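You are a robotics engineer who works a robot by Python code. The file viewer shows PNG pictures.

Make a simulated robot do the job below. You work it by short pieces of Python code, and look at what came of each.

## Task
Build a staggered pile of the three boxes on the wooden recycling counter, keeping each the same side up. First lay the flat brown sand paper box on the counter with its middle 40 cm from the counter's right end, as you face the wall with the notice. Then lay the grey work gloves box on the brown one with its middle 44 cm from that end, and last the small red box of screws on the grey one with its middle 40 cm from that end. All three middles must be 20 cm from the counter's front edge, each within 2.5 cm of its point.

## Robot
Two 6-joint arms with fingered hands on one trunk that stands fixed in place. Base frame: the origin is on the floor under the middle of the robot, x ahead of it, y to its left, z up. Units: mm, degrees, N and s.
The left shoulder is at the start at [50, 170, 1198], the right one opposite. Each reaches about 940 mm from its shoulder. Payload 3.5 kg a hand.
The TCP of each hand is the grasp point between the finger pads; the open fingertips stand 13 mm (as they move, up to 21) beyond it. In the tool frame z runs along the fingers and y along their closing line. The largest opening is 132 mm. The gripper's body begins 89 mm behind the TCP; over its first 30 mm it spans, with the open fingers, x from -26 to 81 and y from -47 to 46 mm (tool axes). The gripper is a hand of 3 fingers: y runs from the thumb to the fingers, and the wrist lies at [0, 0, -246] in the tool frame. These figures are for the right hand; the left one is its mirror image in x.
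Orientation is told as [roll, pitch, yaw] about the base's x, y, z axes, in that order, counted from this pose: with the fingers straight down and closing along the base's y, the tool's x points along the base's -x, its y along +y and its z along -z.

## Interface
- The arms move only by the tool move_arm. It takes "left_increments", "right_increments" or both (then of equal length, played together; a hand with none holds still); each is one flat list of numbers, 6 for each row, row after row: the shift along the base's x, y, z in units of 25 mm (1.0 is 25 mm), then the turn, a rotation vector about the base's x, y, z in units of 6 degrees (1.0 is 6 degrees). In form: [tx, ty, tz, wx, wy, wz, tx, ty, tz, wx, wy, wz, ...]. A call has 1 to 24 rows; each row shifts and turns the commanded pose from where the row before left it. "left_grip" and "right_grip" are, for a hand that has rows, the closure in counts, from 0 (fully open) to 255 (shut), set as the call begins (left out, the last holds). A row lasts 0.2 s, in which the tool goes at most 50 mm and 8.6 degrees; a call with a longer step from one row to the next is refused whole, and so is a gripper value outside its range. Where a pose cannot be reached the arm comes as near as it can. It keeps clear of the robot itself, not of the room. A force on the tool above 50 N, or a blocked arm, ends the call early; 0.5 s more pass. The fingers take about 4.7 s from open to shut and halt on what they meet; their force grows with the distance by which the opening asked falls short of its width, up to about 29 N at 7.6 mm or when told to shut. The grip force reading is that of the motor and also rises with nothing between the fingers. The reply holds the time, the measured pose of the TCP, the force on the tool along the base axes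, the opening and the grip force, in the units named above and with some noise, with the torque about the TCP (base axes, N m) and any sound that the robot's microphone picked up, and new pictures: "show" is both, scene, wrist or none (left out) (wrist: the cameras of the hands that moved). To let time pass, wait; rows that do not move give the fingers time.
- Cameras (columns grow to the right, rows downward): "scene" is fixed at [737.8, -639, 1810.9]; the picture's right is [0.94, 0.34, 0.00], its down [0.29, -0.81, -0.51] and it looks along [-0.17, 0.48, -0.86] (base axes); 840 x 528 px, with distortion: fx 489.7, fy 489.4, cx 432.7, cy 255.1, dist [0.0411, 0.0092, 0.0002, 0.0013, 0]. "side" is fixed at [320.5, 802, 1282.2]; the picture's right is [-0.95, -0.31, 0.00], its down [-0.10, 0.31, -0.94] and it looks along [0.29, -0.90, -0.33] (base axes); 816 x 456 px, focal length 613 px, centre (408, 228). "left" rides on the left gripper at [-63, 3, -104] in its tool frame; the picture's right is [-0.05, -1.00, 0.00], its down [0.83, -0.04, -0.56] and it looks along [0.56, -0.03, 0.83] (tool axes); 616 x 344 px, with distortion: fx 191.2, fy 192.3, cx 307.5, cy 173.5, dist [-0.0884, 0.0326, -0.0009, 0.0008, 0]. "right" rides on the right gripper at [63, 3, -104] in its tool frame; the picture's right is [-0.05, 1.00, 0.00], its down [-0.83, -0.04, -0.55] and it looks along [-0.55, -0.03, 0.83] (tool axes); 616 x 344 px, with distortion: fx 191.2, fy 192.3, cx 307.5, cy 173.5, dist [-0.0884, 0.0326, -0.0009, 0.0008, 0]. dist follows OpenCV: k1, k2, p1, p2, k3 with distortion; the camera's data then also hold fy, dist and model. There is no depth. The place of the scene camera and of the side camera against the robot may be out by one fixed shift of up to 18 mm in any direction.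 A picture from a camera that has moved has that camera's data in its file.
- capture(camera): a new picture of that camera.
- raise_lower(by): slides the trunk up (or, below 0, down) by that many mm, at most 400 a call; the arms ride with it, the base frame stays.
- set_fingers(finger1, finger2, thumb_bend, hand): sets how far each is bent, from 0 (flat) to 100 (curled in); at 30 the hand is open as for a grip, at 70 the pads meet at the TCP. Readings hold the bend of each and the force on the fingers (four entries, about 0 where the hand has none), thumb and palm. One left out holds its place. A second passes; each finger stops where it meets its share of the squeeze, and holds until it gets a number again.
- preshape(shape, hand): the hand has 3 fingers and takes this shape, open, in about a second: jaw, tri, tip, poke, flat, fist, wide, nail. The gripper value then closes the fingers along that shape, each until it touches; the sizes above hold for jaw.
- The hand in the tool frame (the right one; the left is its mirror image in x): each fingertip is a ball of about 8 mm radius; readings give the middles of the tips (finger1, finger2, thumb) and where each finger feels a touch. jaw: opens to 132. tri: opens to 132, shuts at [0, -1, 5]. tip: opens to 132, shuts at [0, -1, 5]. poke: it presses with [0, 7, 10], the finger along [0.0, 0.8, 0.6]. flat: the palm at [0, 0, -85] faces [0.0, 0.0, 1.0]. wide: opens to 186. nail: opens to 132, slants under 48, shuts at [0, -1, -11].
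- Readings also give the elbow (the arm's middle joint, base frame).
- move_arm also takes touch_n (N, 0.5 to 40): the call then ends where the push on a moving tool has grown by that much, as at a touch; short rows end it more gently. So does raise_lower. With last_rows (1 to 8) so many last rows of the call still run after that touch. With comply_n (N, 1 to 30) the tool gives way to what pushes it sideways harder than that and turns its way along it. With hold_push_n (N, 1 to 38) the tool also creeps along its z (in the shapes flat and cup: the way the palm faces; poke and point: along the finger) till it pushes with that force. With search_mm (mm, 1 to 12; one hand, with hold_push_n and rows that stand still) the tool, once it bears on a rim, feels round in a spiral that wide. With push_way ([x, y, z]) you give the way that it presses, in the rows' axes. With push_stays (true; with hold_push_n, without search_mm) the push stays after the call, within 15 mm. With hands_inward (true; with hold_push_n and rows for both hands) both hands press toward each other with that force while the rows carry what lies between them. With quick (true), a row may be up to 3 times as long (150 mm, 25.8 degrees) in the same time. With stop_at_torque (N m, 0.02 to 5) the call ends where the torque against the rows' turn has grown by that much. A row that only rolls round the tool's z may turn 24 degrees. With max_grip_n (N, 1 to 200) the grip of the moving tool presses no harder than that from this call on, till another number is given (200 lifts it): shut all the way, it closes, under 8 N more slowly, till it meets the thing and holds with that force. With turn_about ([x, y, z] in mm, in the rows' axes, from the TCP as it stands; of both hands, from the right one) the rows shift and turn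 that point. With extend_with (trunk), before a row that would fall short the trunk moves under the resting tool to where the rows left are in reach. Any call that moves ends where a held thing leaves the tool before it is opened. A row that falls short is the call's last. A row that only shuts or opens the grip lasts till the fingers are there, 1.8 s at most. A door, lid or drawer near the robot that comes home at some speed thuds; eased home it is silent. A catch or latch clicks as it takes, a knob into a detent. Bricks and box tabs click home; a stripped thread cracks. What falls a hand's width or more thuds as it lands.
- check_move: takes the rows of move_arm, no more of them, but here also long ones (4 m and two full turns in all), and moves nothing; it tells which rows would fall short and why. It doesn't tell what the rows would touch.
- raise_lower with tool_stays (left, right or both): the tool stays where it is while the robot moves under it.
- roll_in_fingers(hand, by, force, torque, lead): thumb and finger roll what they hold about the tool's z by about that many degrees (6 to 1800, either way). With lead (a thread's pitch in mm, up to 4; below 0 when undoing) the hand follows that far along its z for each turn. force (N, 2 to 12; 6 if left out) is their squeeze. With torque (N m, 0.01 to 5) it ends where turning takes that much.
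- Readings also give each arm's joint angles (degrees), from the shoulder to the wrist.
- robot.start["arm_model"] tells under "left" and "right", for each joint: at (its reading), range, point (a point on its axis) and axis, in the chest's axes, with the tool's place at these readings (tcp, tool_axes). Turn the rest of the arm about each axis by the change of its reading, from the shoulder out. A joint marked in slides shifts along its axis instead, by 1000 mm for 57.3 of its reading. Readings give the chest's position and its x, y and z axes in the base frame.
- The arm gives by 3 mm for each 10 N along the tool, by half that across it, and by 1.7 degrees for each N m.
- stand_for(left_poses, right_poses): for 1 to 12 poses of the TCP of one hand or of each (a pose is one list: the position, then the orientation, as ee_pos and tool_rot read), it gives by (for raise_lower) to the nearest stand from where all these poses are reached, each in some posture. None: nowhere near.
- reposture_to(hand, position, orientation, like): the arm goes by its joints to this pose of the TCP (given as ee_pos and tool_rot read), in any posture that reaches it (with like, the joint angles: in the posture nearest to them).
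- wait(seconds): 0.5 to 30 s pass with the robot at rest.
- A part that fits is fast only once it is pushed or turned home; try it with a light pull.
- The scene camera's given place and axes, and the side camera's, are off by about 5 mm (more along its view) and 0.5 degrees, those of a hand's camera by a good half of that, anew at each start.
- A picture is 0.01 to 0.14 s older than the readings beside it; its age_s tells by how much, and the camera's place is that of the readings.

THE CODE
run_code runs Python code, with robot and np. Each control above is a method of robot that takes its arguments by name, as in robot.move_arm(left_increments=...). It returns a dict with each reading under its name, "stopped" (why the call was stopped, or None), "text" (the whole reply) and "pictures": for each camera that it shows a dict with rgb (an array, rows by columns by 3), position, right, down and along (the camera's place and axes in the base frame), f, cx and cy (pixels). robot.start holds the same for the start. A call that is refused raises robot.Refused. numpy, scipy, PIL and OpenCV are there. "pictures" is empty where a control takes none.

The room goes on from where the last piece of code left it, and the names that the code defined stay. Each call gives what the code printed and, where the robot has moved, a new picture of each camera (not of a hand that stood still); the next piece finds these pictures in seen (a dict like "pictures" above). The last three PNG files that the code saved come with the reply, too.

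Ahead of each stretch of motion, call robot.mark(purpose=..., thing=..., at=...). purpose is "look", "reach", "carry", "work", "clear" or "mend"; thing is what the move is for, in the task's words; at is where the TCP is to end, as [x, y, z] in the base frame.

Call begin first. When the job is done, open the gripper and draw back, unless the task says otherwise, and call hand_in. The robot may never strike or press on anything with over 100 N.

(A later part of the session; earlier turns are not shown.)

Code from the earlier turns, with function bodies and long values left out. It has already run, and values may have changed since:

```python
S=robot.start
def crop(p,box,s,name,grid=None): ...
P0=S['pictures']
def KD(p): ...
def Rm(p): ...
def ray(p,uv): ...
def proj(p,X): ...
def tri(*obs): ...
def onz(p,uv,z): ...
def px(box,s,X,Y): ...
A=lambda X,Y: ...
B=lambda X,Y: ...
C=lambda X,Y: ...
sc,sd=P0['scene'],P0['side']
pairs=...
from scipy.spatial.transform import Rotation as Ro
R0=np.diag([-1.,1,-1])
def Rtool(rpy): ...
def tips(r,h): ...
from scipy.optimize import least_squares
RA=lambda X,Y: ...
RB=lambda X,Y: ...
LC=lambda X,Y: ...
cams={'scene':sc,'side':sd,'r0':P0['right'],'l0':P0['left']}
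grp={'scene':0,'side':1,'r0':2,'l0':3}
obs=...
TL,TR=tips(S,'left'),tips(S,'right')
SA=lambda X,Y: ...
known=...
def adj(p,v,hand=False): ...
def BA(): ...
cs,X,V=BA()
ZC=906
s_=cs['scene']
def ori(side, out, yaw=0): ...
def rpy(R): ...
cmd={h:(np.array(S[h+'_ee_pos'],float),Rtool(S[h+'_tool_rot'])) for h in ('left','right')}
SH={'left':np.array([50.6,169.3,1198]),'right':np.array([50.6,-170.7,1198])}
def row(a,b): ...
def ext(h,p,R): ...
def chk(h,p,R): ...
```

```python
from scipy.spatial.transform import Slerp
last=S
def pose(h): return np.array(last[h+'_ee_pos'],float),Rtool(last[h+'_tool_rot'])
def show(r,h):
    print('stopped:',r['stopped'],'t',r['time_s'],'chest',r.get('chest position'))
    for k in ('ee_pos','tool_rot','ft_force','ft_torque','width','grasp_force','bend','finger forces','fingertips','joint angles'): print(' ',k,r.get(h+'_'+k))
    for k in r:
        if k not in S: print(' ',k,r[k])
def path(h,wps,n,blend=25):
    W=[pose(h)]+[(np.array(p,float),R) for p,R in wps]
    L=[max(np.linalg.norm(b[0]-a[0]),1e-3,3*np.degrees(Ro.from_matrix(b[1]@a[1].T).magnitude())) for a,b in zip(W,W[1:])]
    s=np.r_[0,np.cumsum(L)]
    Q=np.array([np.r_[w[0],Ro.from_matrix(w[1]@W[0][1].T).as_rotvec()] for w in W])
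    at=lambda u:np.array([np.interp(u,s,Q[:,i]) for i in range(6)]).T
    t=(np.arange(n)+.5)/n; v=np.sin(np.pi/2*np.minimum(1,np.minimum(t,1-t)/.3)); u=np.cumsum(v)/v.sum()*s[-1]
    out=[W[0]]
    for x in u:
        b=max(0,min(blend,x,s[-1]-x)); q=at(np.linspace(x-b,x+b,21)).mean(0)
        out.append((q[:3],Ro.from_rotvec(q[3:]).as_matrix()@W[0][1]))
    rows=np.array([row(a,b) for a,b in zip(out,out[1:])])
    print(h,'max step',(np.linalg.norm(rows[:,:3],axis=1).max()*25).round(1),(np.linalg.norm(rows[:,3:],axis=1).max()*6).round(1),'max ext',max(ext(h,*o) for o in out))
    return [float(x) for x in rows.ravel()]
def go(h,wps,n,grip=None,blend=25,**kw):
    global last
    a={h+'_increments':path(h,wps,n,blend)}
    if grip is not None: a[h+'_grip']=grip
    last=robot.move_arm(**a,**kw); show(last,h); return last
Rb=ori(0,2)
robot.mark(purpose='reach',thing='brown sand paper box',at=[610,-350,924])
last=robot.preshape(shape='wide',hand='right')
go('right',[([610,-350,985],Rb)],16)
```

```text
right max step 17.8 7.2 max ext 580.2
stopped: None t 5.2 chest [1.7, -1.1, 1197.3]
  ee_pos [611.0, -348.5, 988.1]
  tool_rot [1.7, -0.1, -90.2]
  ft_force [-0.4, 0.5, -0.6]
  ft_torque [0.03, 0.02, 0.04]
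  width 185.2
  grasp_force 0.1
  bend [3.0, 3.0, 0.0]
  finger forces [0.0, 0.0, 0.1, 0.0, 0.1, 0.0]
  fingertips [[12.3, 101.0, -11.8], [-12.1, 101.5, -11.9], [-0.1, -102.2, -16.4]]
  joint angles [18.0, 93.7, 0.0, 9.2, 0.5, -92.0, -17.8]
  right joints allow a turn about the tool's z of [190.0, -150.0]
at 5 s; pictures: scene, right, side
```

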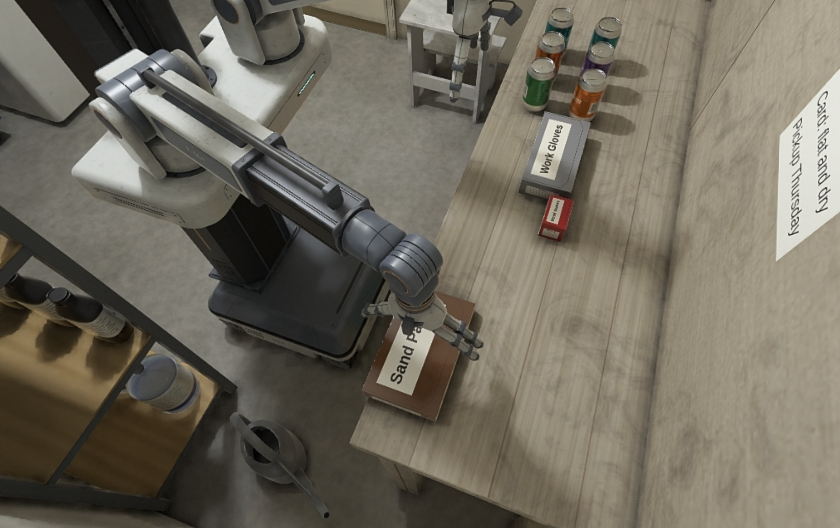

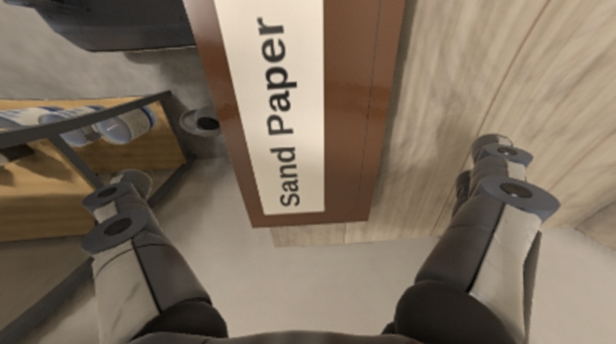

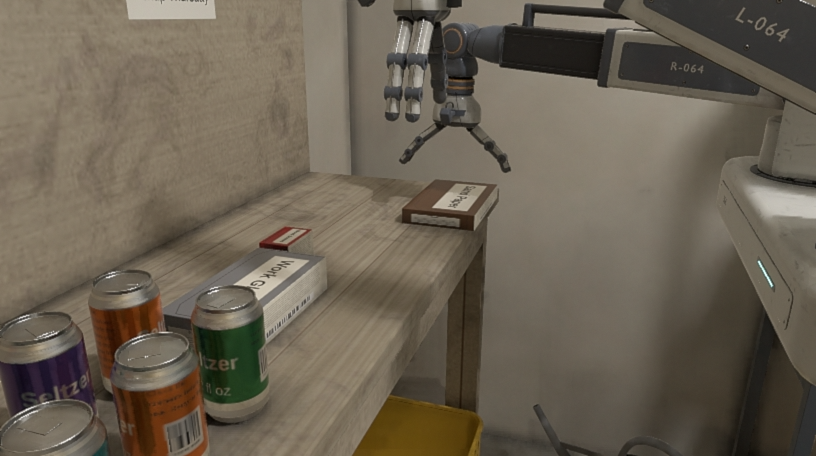

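```python
P1=dict(seen); r1=last
print(last['text'])
print(P1['right']['position'])
q=adj(P1['right'],V[2],True)
for k in ('brown FR','brown BR','lab FR','lab BR','corner'): print(k,proj(q,X[k]).round(1))
print(proj(cs['side'],tips(last,'right')).round(1),proj(cs['scene'],tips(last,'right')).round(1))
crop(P1['right'],(230,170,400,265),7,'a.png',10)
crop(P1['side'],(385,120,525,240),8,'b.png',10)
crop(P1['scene'],(350,285,500,375),8,'c.png',10)
```

```text
time_s: 5.2
left_ee_pos: [536.2, 107.2, 1182.2]
left_tool_rot: [0.1, -0.1, 0.0]
left_ft_force: [-0.6, 0.4, -0.2]
left_ft_torque: [-0.01, 0.02, 0.03]
left_width: 132.0
left_grasp_force: 0.1
left_shape: jaw
left_bend: [30.0, 30.0, 30.0]
left_finger forces: [0.0, 0.0, 0.0, 0.1, 0.0, 0.0]
left_fingertips: [[-12.0, 73.7, 4.4], [12.4, 73.5, 5.4], [-0.3, -74.9, 4.2]]
left_joint angles: [-7.4, 115.5, 0.0, 6.9, 0.0, -115.2, 97.4]
left_elbow: [446.4, 119.9, 1386.9]
right_ee_pos: [611.0, -348.5, 988.1]
right_tool_rot: [1.7, -0.1, -90.2]
right_ft_force: [-0.4, 0.5, -0.6]
right_ft_torque: [0.03, 0.02, 0.04]
right_width: 185.2
right_grasp_force: 0.1
right_shape: wide
right_bend: [3.0, 3.0, 0.0]
right_finger forces: [0.0, 0.0, 0.1, 0.0, 0.1, 0.0]
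right_fingertips: [[12.3, 101.0, -11.8], [-12.1, 101.5, -11.9], [-0.1, -102.2, -16.4]]
right_joint angles: [18.0, 93.7, 0.0, 9.2, 0.5, -92.0, -17.8]
right_elbow: [507.0, -319.1, 1228.1]
right joints allow a turn about the tool's z of: [190.0, -150.0]
trunk travel left (down, up): [-683.0, 27.0]
chest position: [1.7, -1.1, 1197.3]
chest axes: [[1.0, 0.0, -0.0009], [0.0, 1.0, 0.0003], [0.0009, -0.0003, 1.0]]
[ 610.7 -286.3 1091.9]
brown FR [[249.7 226.9]]
brown BR [[364.9 219.9]]
lab FR [[261.5 213.8]]
lab BR [[321.7 210.8]]
corner [[272.3 247.1]]
[[402.5 159.9]
 [406.1 157.2]
 [504.5 166.8]] [[477.6 343.3]
 [473.6 356.3]
 [366.7 312.2]]
at 5 s; pictures: a.png, b.png, c.png
```

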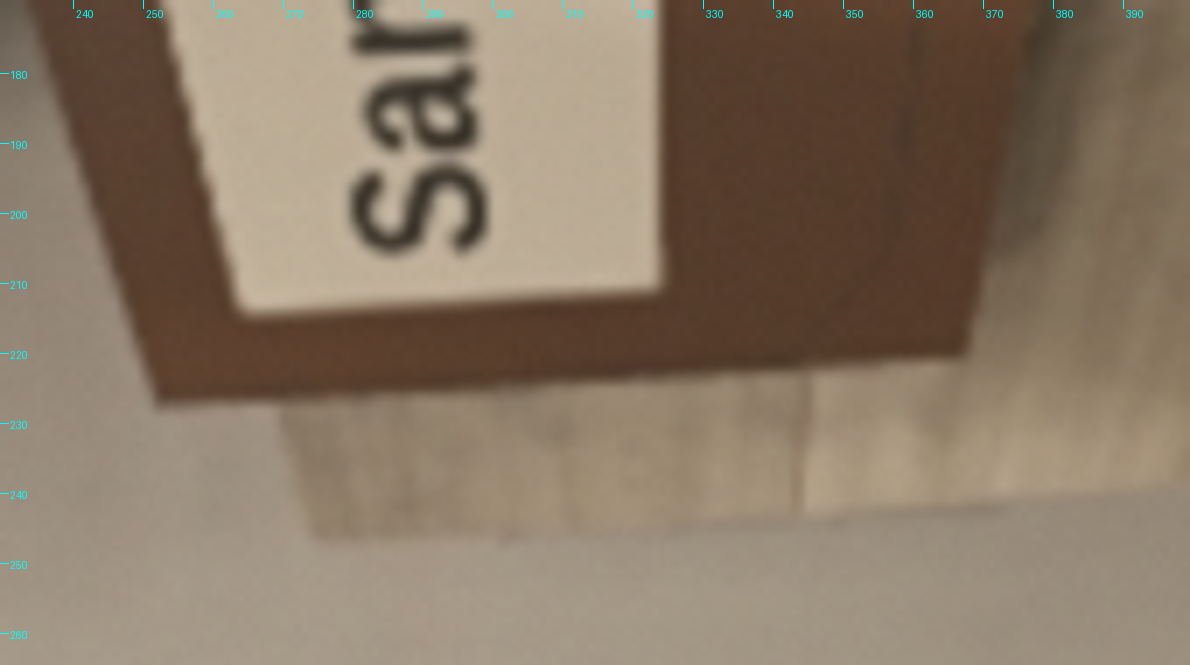

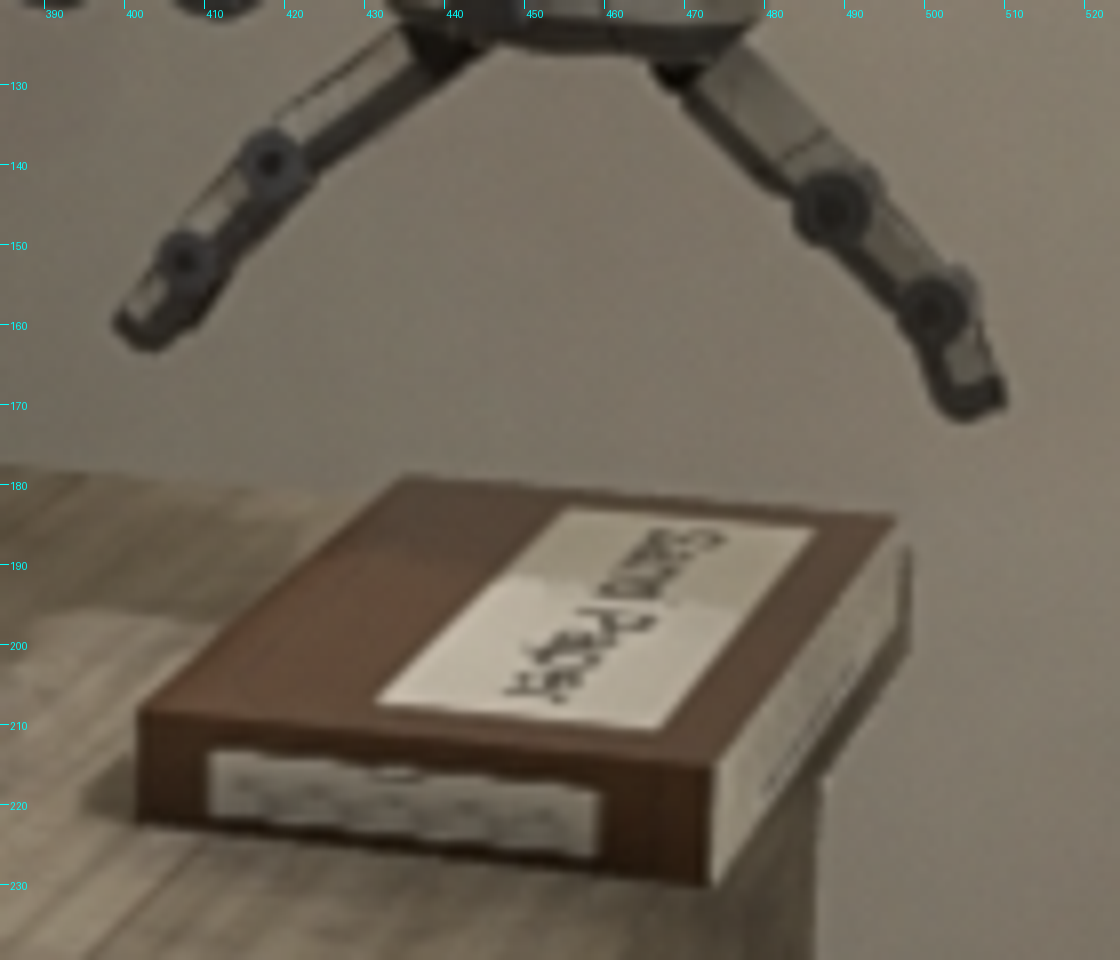

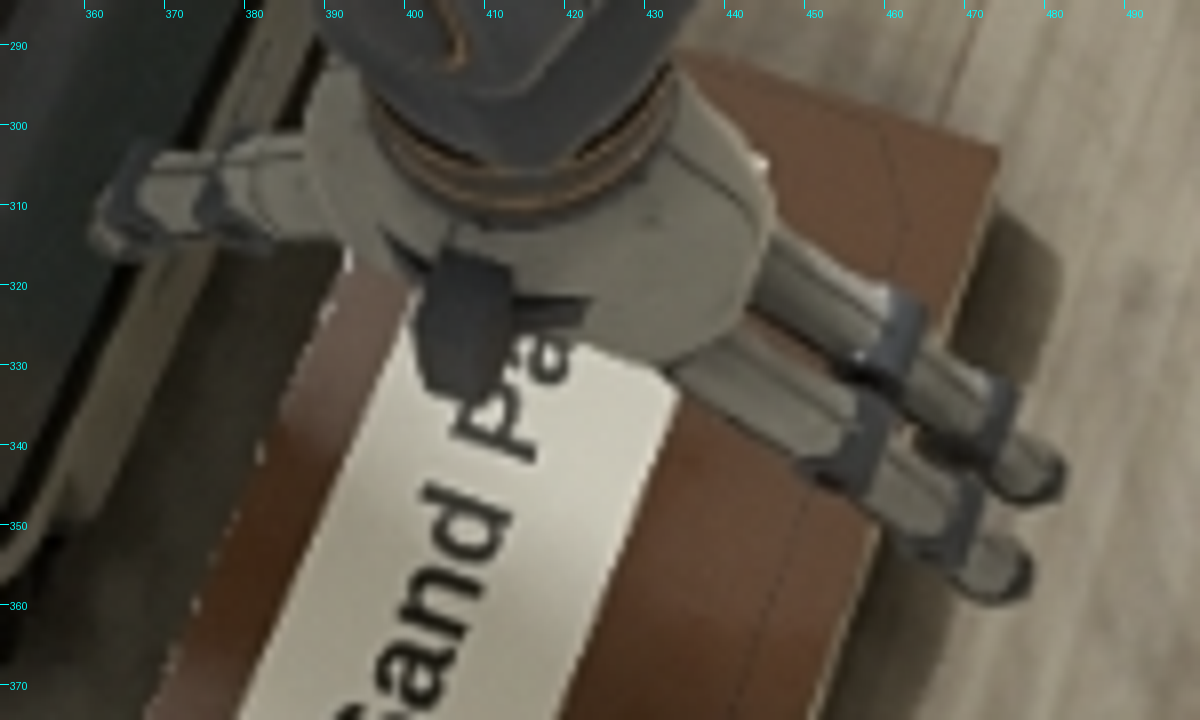

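```python
go('right',[([611,-350,924],Rb)],8,grip=36)
print(tips(last,'right').round(1))
p=robot.capture(camera='side')['pictures']['side']
crop(p,(385,130,525,250),8,'b.png',10)
```

```text
right max step 10.2 0.1 max ext 582.0
stopped: None t 7.1 chest [1.8, -1.1, 1197.3]
  ee_pos [607.9, -351.6, 923.6]
  tool_rot [2.1, 0.1, -90.3]
  ft_force [-0.2, 0.2, 0.7]
  ft_torque [0.02, -0.02, 0.0]
  width 159.3
  grasp_force 0.0
  bend [17.0, 17.0, 10.0]
  finger forces [0.0, 0.1, 0.0, 0.0, 0.1, 0.1]
  fingertips [[12.1, 88.3, -4.4], [-11.2, 88.0, -4.3], [0.4, -88.9, -4.5]]
  joint angles [18.3, 87.3, 0.0, 9.1, 0.8, -85.3, -18.2]
  right joints allow a turn about the tool's z of [190.0, -150.0]
[[ 696.  -340.   931.3]
 [ 695.6 -363.3  931.1]
 [ 518.9 -350.7  924.8]]
at 7 s; pictures: scene, right, side, b.png
```

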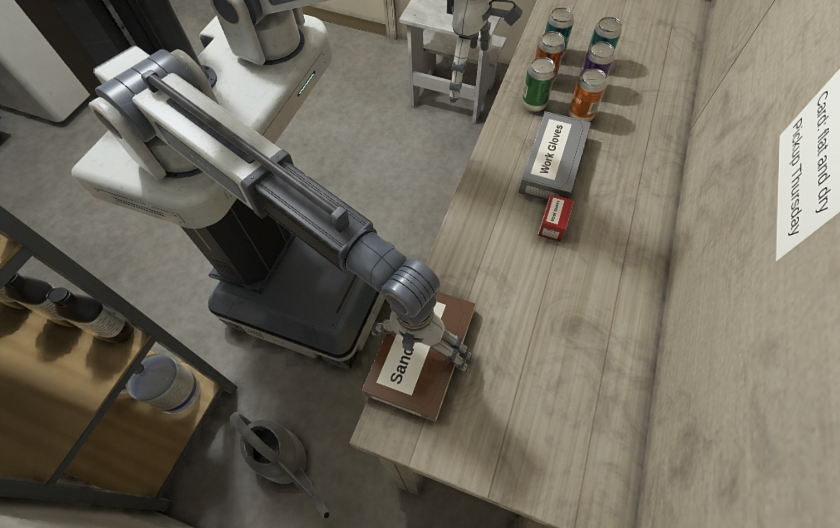

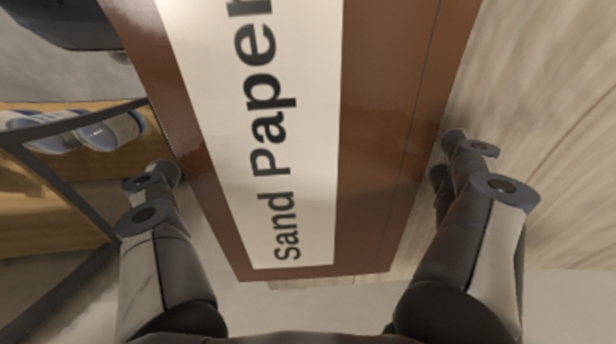

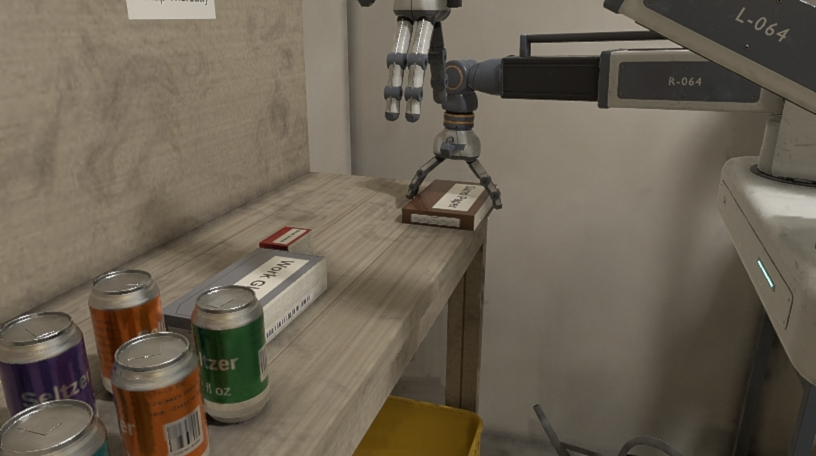

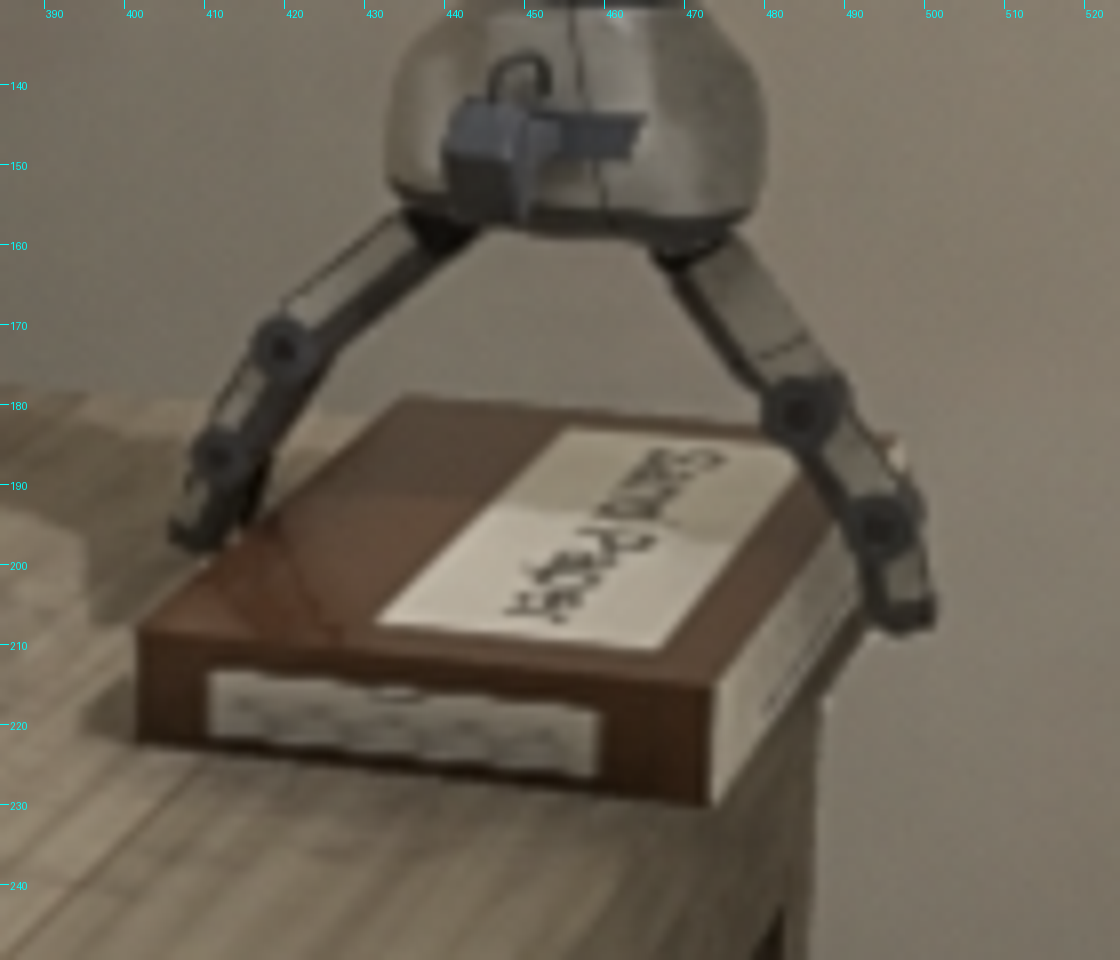

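```python
go('right',[([611,-350.5,923],ori(0,2,0.2))],3,grip=255,max_grip_n=24)
print(tips(last,'right').round(1))
p=robot.capture(camera='side')
show(p,'right')
crop(p['pictures']['side'],(385,130,525,250),8,'b.png',10)
```

```text
right max step 1.3 0.2 max ext 581.1
stopped: None t 8.2 chest [1.8, -1.0, 1197.4]
  ee_pos [611.4, -348.4, 920.7]
  tool_rot [2.1, 0.2, -89.5]
  ft_force [-0.5, 0.2, 3.0]
  ft_torque [-0.01, 0.05, 0.02]
  width 143.0
  grasp_force 24.0
  bend [27.0, 27.0, 22.0]
  finger forces [3.3, 3.0, 0.1, 0.0, 6.1, 0.0]
  fingertips [[12.2, 78.3, 3.0], [-12.0, 78.7, 2.0], [-0.4, -81.2, 1.0]]
  joint angles [18.1, 87.2, 0.0, 9.2, 0.8, -85.3, -18.5]
  right_touch [[12.4, 69.2, -10.2], [-11.0, 69.2, -11.1], [0.4, -70.7, -15.8]]
  right joints allow a turn about the tool's z of [190.0, -150.0]
[[ 689.6 -335.5  920.6]
 [ 690.2 -359.7  921.5]
 [ 530.3 -349.5  916.7]]
Traceback (most recent call last):
  File "code10", line 5, in <module>
    show(p,'right')
    ~~~~^^^^^^^^^^^
  File "code7", line 6, in show
    print('stopped:',r['stopped'],'t',r['time_s'],'chest',r.get('chest position'))
                                      ~^^^^^^^^^^
KeyError: 'time_s'
at 8 s; pictures: scene, right, side
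```

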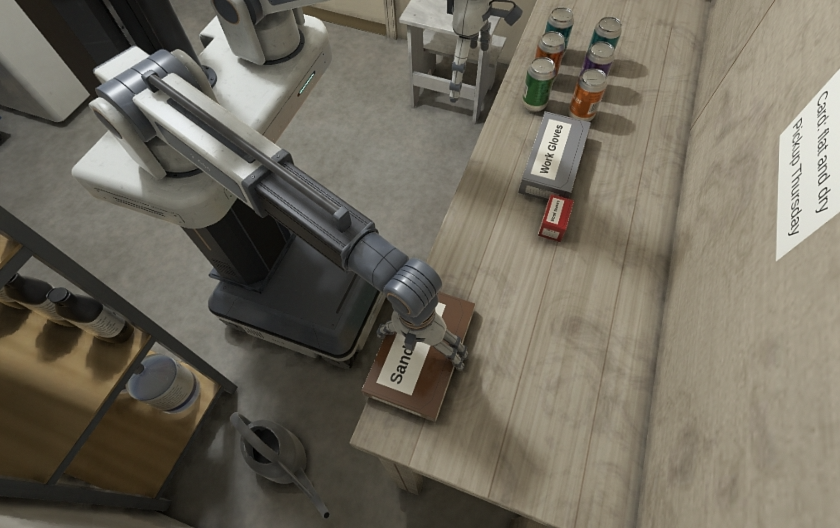

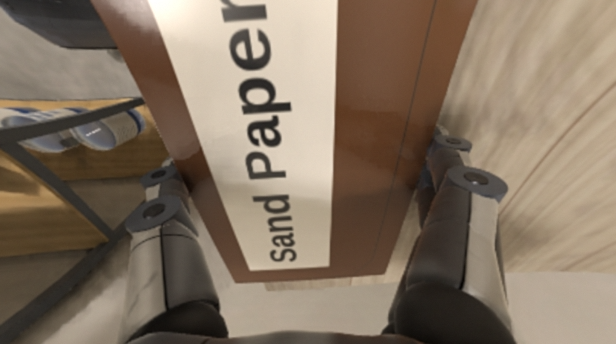

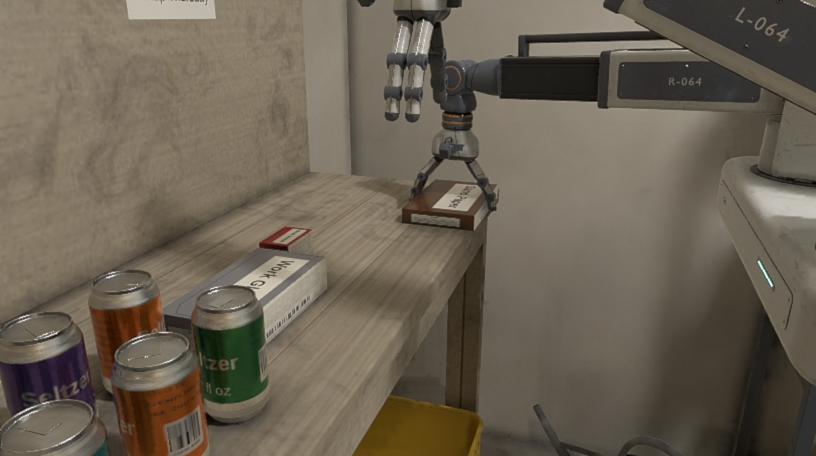

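```python
last=robot.wait(seconds=0.5); show(last,'right')
p=robot.capture(camera='side')
crop(p['pictures']['side'],(385,130,525,250),8,'b.png',10)
```

```text
stopped: None t 8.7 chest [1.6, -1.0, 1197.3]
  ee_pos [611.1, -348.4, 921.1]
  tool_rot [2.1, 0.1, -89.7]
  ft_force [-0.5, 0.0, 2.6]
  ft_torque [-0.03, 0.04, -0.01]
  width 127.6
  grasp_force 23.6
  bend [30.0, 30.0, 31.0]
  finger forces [13.2, 13.2, 0.0, 0.0, 24.7, 0.0]
  fingertips [[11.7, 75.3, 4.1], [-12.5, 75.0, 4.3], [-0.1, -76.8, 2.1]]
  joint angles [18.1, 87.3, 0.0, 9.2, 0.8, -85.4, -18.5]
  left_mean force [0.12, 0.52, 0.27]
  right_mean force [-0.12, 0.42, 2.56]
  right_touch [[12.5, 67.7, -9.9], [-11.0, 68.6, -9.4], [0.3, -70.1, -14.3]]
at 9 s; pictures: scene, right, side, b.png
```

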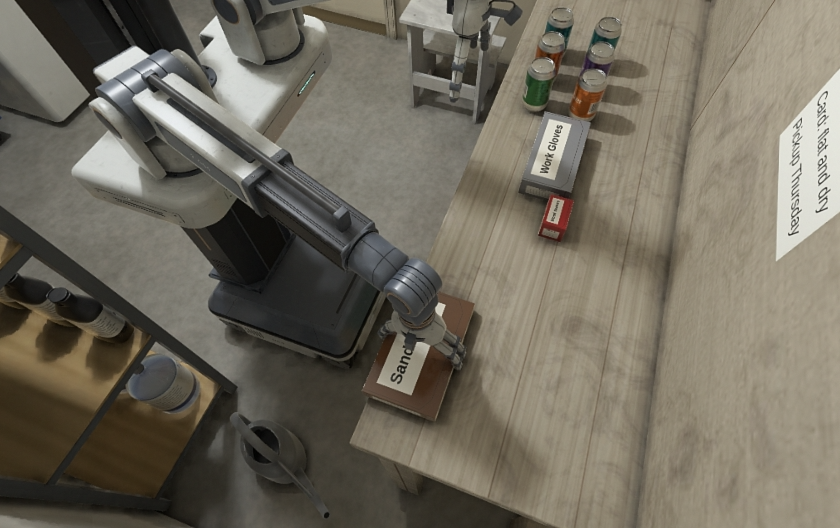

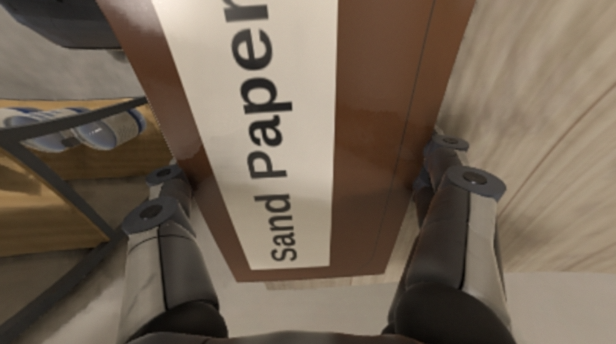

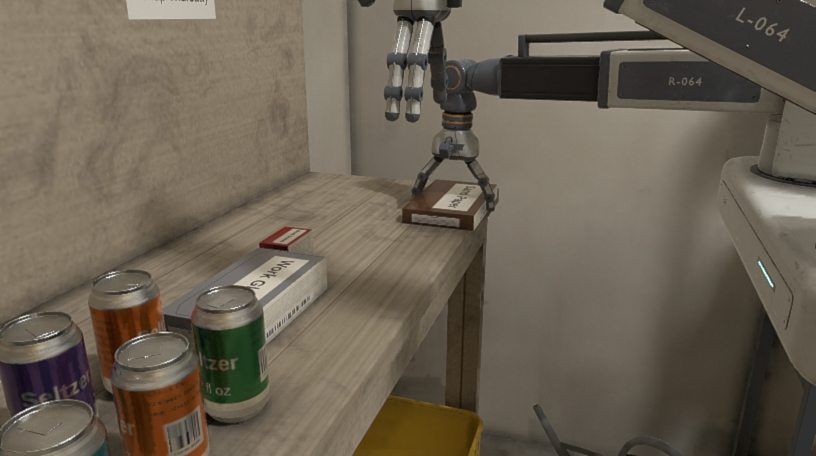

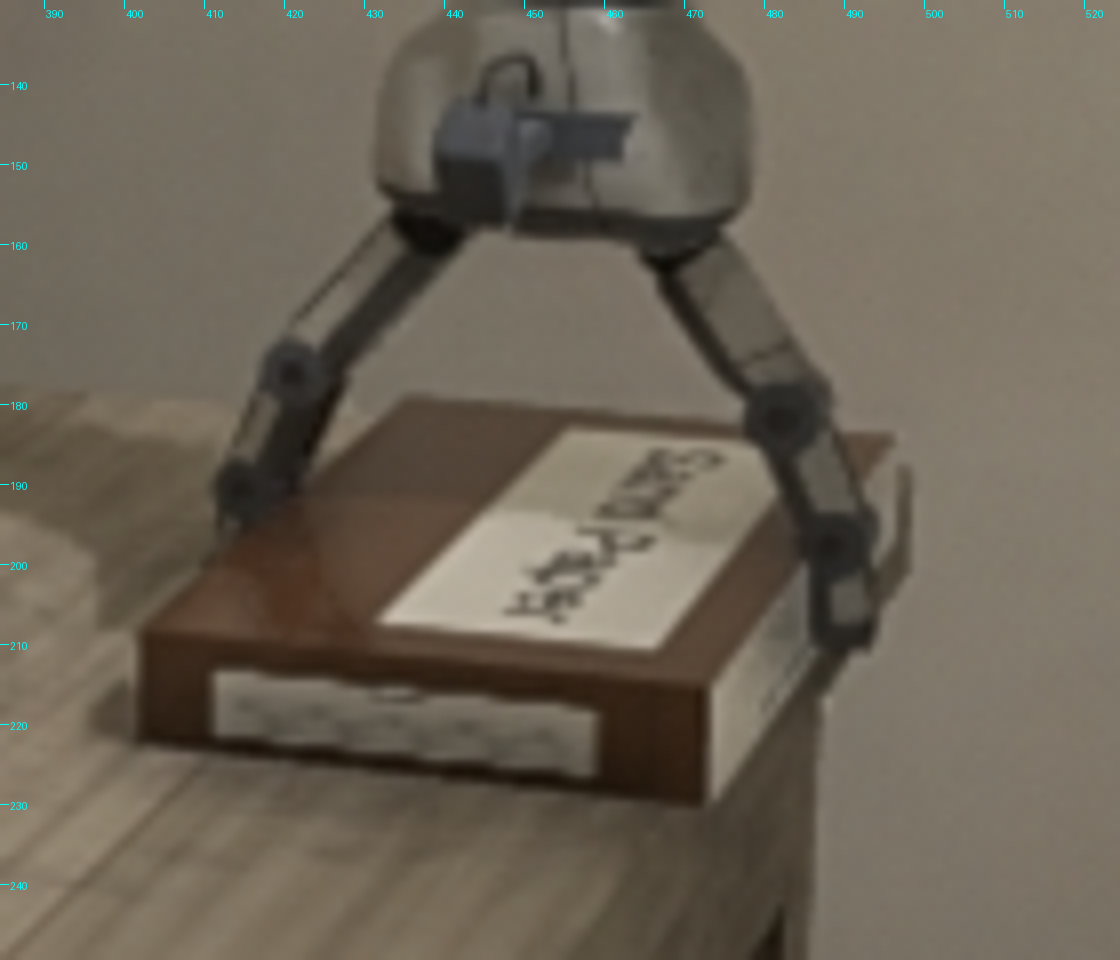

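```python
Pg=dict(seen); rg=last
robot.mark(purpose='carry',thing='brown sand paper box',at=[751,-149,921])
Rb=pose('right')[1]
go('right',[([612,-348,938],Rb),([625,-338,953],Rb)],6,blend=10)
crop(robot.capture(camera='side')['pictures']['side'],(375,120,515,240),8,'b.png',10)
```

```text
right max step 7.9 0.0 max ext 589.8
stopped: None t 10.2 chest [2.0, -1.1, 1197.3]
  ee_pos [625.0, -337.9, 952.7]
  tool_rot [2.1, 0.2, -89.7]
  ft_force [-0.7, 0.0, -2.7]
  ft_torque [0.02, 0.0, 0.0]
  width 127.2
  grasp_force 23.7
  bend [29.0, 30.0, 32.0]
  finger forces [13.3, 13.5, 0.0, 0.0, 25.8, 0.1]
  fingertips [[11.7, 75.3, 4.1], [-12.5, 75.0, 4.3], [-0.1, -76.8, 2.1]]
  joint angles [16.7, 90.4, 0.0, 9.8, 0.7, -88.4, -17.0]
  right_touch [[11.7, 68.5, -10.1], [-10.4, 68.1, -10.1], [0.0, -70.4, -14.1]]
  right joints allow a turn about the tool's z of [190.0, -150.0]
at 10 s; pictures: scene, right, side, b.png
```

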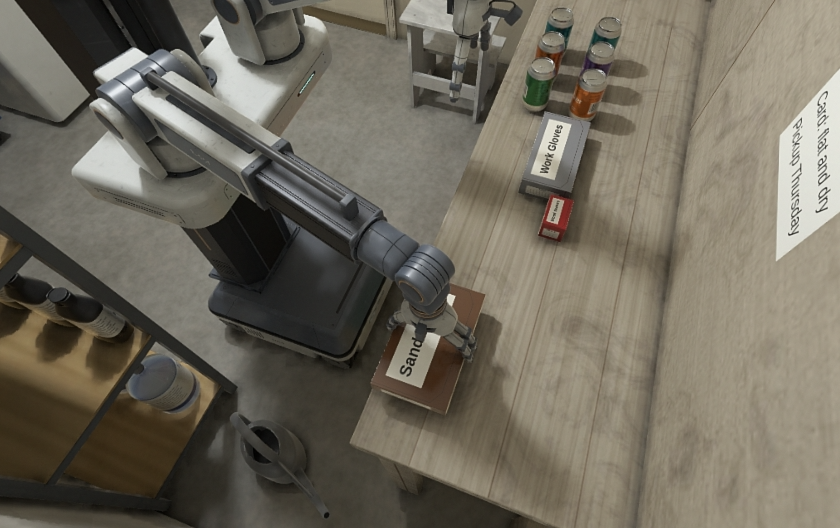

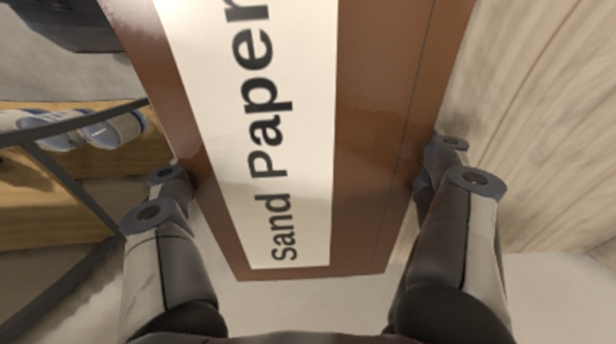

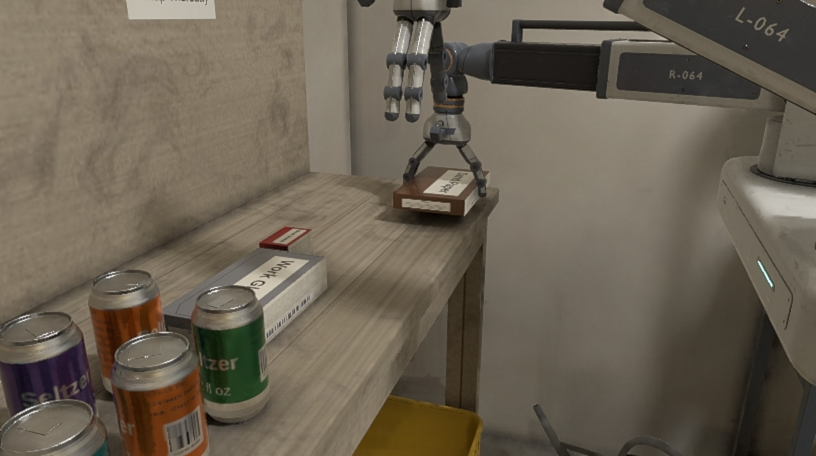

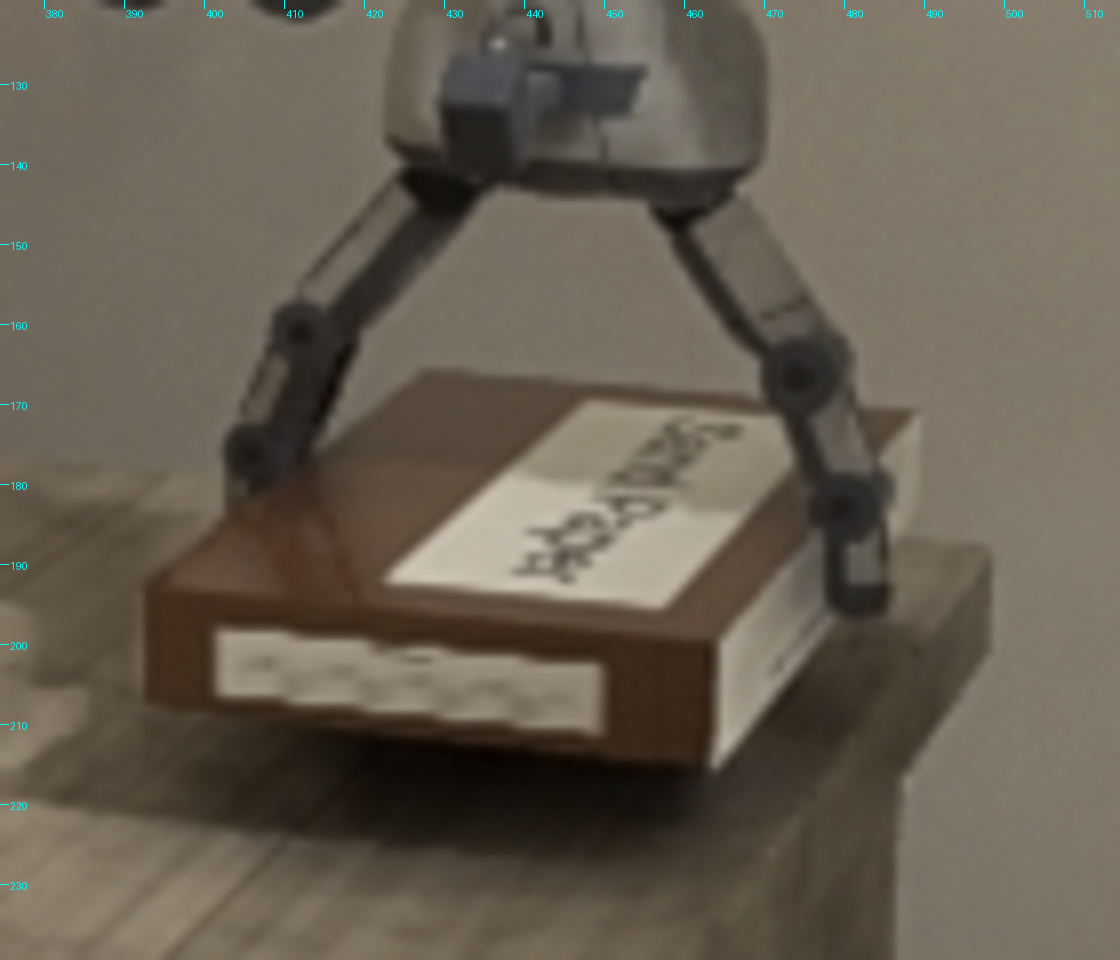

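```python
Rb=ori(0,2.3,0.2)
go('right',[([742,-165,950],Rb),([751,-148,930],Rb)],14,blend=20)
crop(robot.capture(camera='side')['pictures']['side'],(240,150,420,300),6,'b.png',10)
crop(robot.capture(camera='scene')['pictures']['scene'],(440,180,600,360),6,'a.png',10)
```

```text
right max step 21.5 0.0 max ext 691.3
stopped: None t 13.7 chest [1.6, 0.1, 1196.7]
  ee_pos [752.5, -150.2, 930.8]
  tool_rot [2.4, -0.3, -89.2]
  ft_force [-0.8, -0.4, -2.6]
  ft_torque [0.0, -0.01, 0.0]
  width 127.2
  grasp_force 24.1
  bend [29.0, 30.0, 32.0]
  finger forces [13.3, 13.5, 0.0, 0.0, 26.0, 0.0]
  fingertips [[11.7, 75.3, 4.1], [-12.5, 75.0, 4.3], [-0.1, -76.8, 2.1]]
  joint angles [-1.7, 88.5, 0.0, 15.5, -0.4, -86.1, 1.0]
  right_touch [[12.2, 68.6, -10.9], [-10.8, 68.9, -10.6], [0.0, -68.6, -13.5]]
  right joints allow a turn about the tool's z of [170.0, -170.0]
at 14 s; pictures: scene, right, side, b.png, a.png
```

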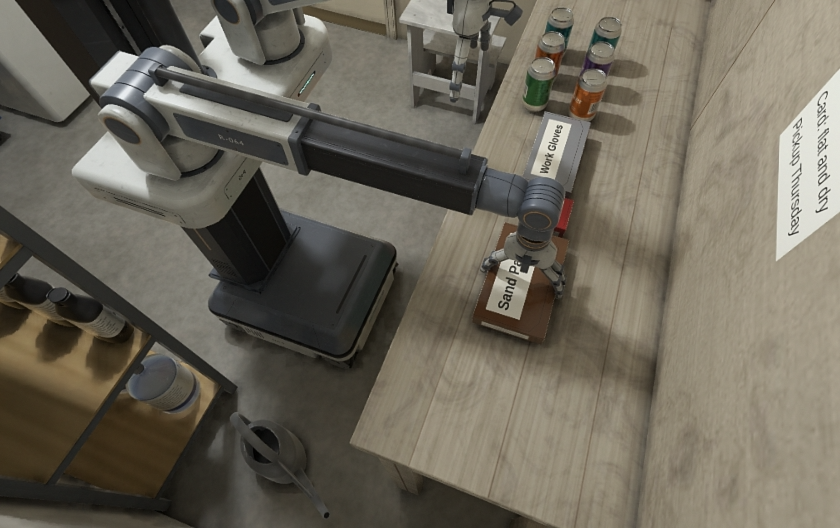

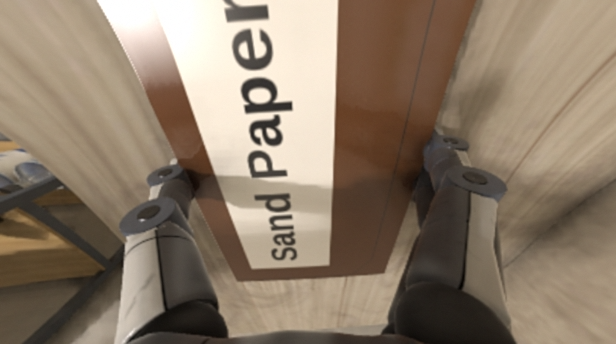

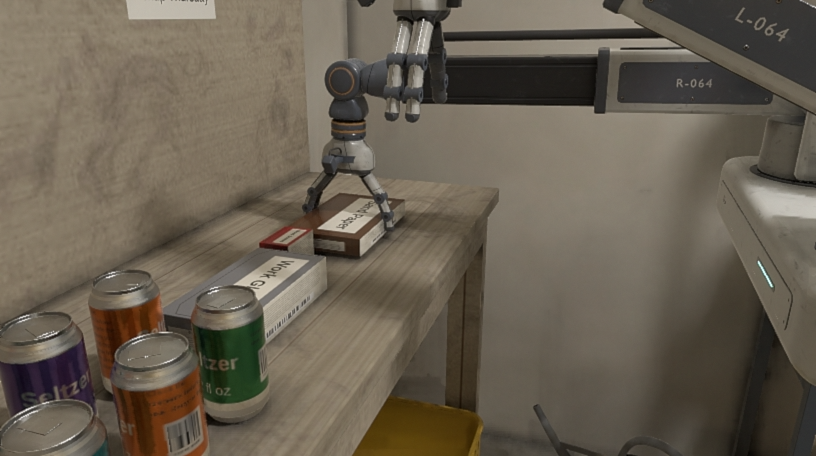

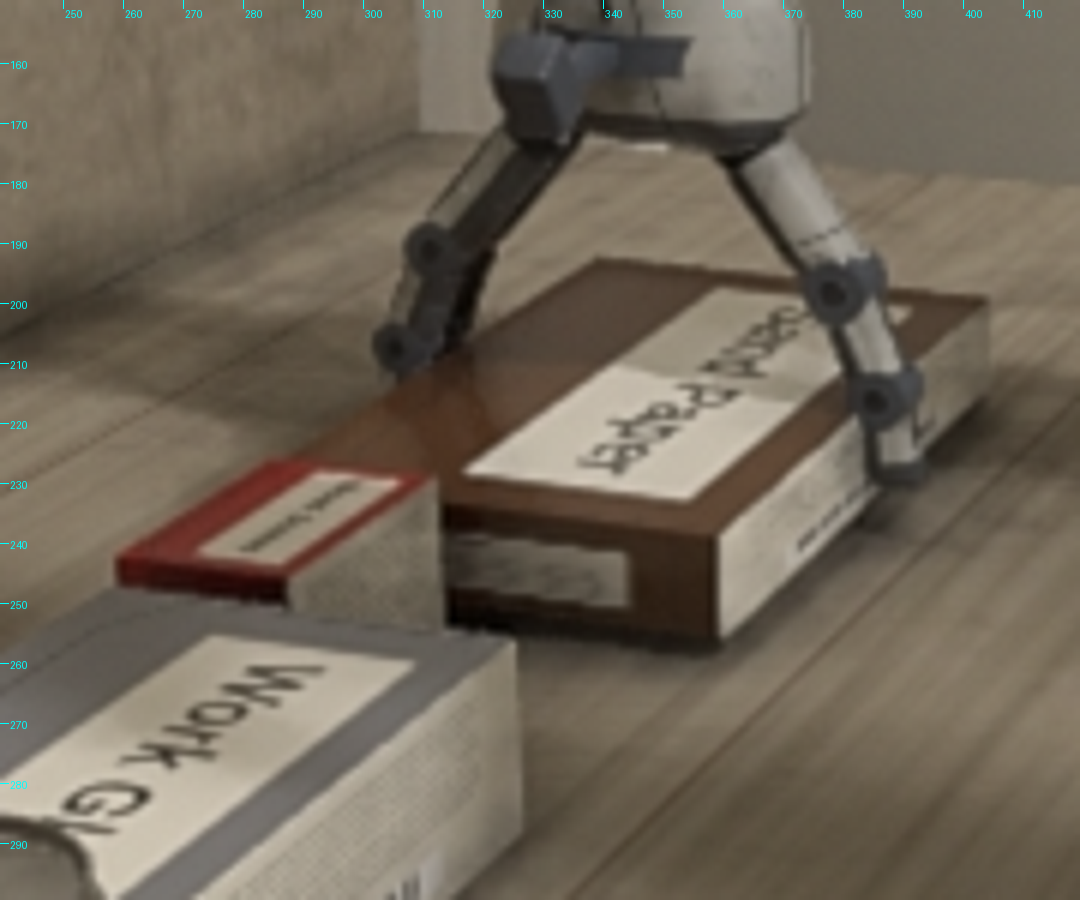

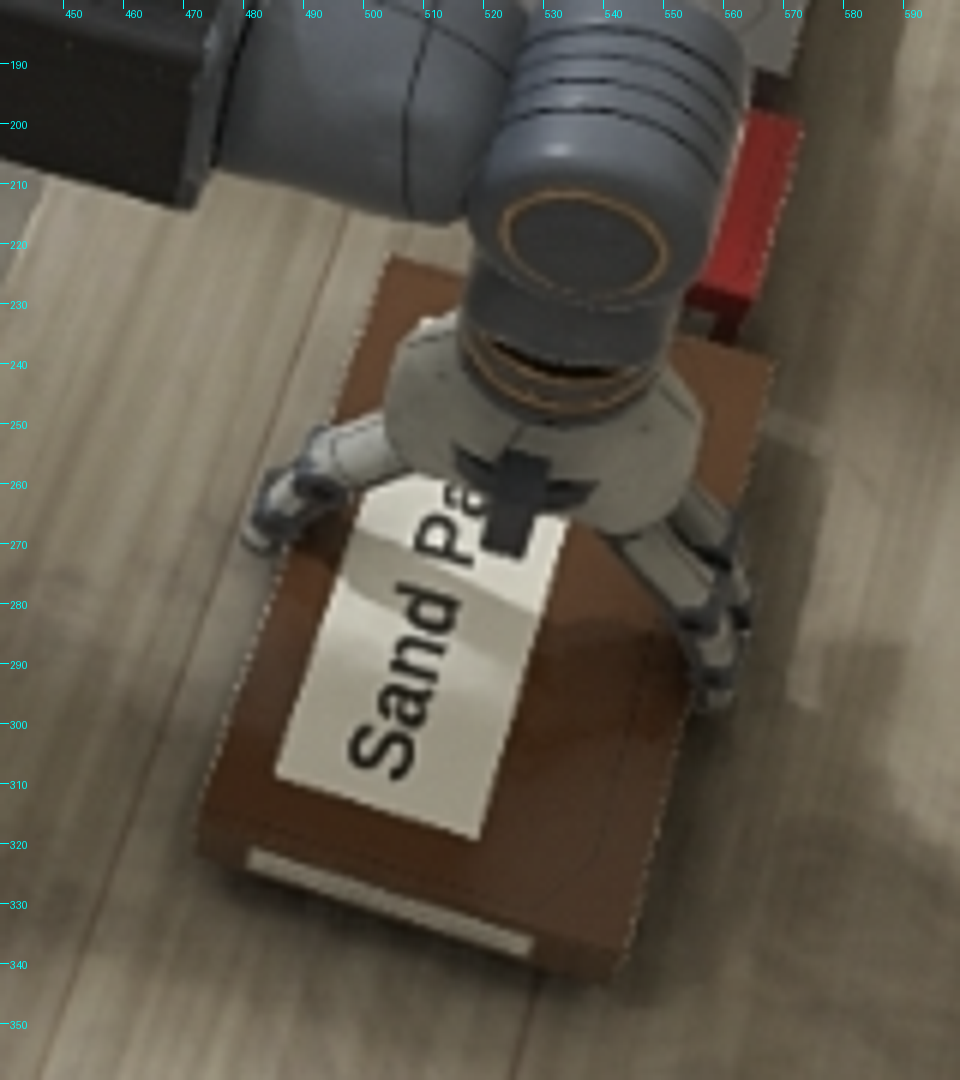

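```python
A2=lambda X,Y:px((440,180),6,X,Y)
c=np.array([onz(cs['scene'],A2(*u),944.5) for u in [(391,256),(774,359),(625,951),(196,820)]]);print(c,c.mean(0))
go('right',[([751.5,-148,917.5],ori(0,2.3,0.4))],6,touch_n=4)
```

```text
[[ 683.2  -39.3  944.5]
 [ 818.5  -35.9  944.5]
 [ 821.  -263.3  944.5]
 [ 683.8 -267.2  944.5]] [ 751.625 -151.425  944.5  ]
right max step 2.8 0.1 max ext 692.3
stopped: stopped in row 6 (right hand): the force on the tool changed by as much as was asked; the commanded pose now lies on the row's line, as far along as the tool got t 15.4 chest [1.4, 0.2, 1196.7]
  ee_pos [751.7, -148.8, 922.6]
  tool_rot [1.9, -0.1, -89.7]
  ft_force [0.8, 0.4, -0.3]
  ft_torque [-0.02, 0.15, -0.01]
  width 127.1
  grasp_force 24.1
  bend [30.0, 30.0, 32.0]
  finger forces [13.2, 13.2, 0.0, 0.1, 26.1, 0.1]
  fingertips [[11.7, 75.3, 4.1], [-12.5, 75.0, 4.3], [-0.1, -76.8, 2.1]]
  joint angles [-1.8, 87.8, 0.0, 15.6, -0.1, -85.8, 1.5]
  right_touch [[11.9, 68.2, -9.7], [-11.3, 68.6, -9.1], [0.6, -69.9, -13.7]]
  right joints allow a turn about the tool's z of [170.0, -170.0]
  stopped in row 6 (right hand) the force on the tool changed by as much as was asked; the commanded pose now lies on the row's line, as far along as the tool got
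at 15 s; pictures: scene, right, side
```

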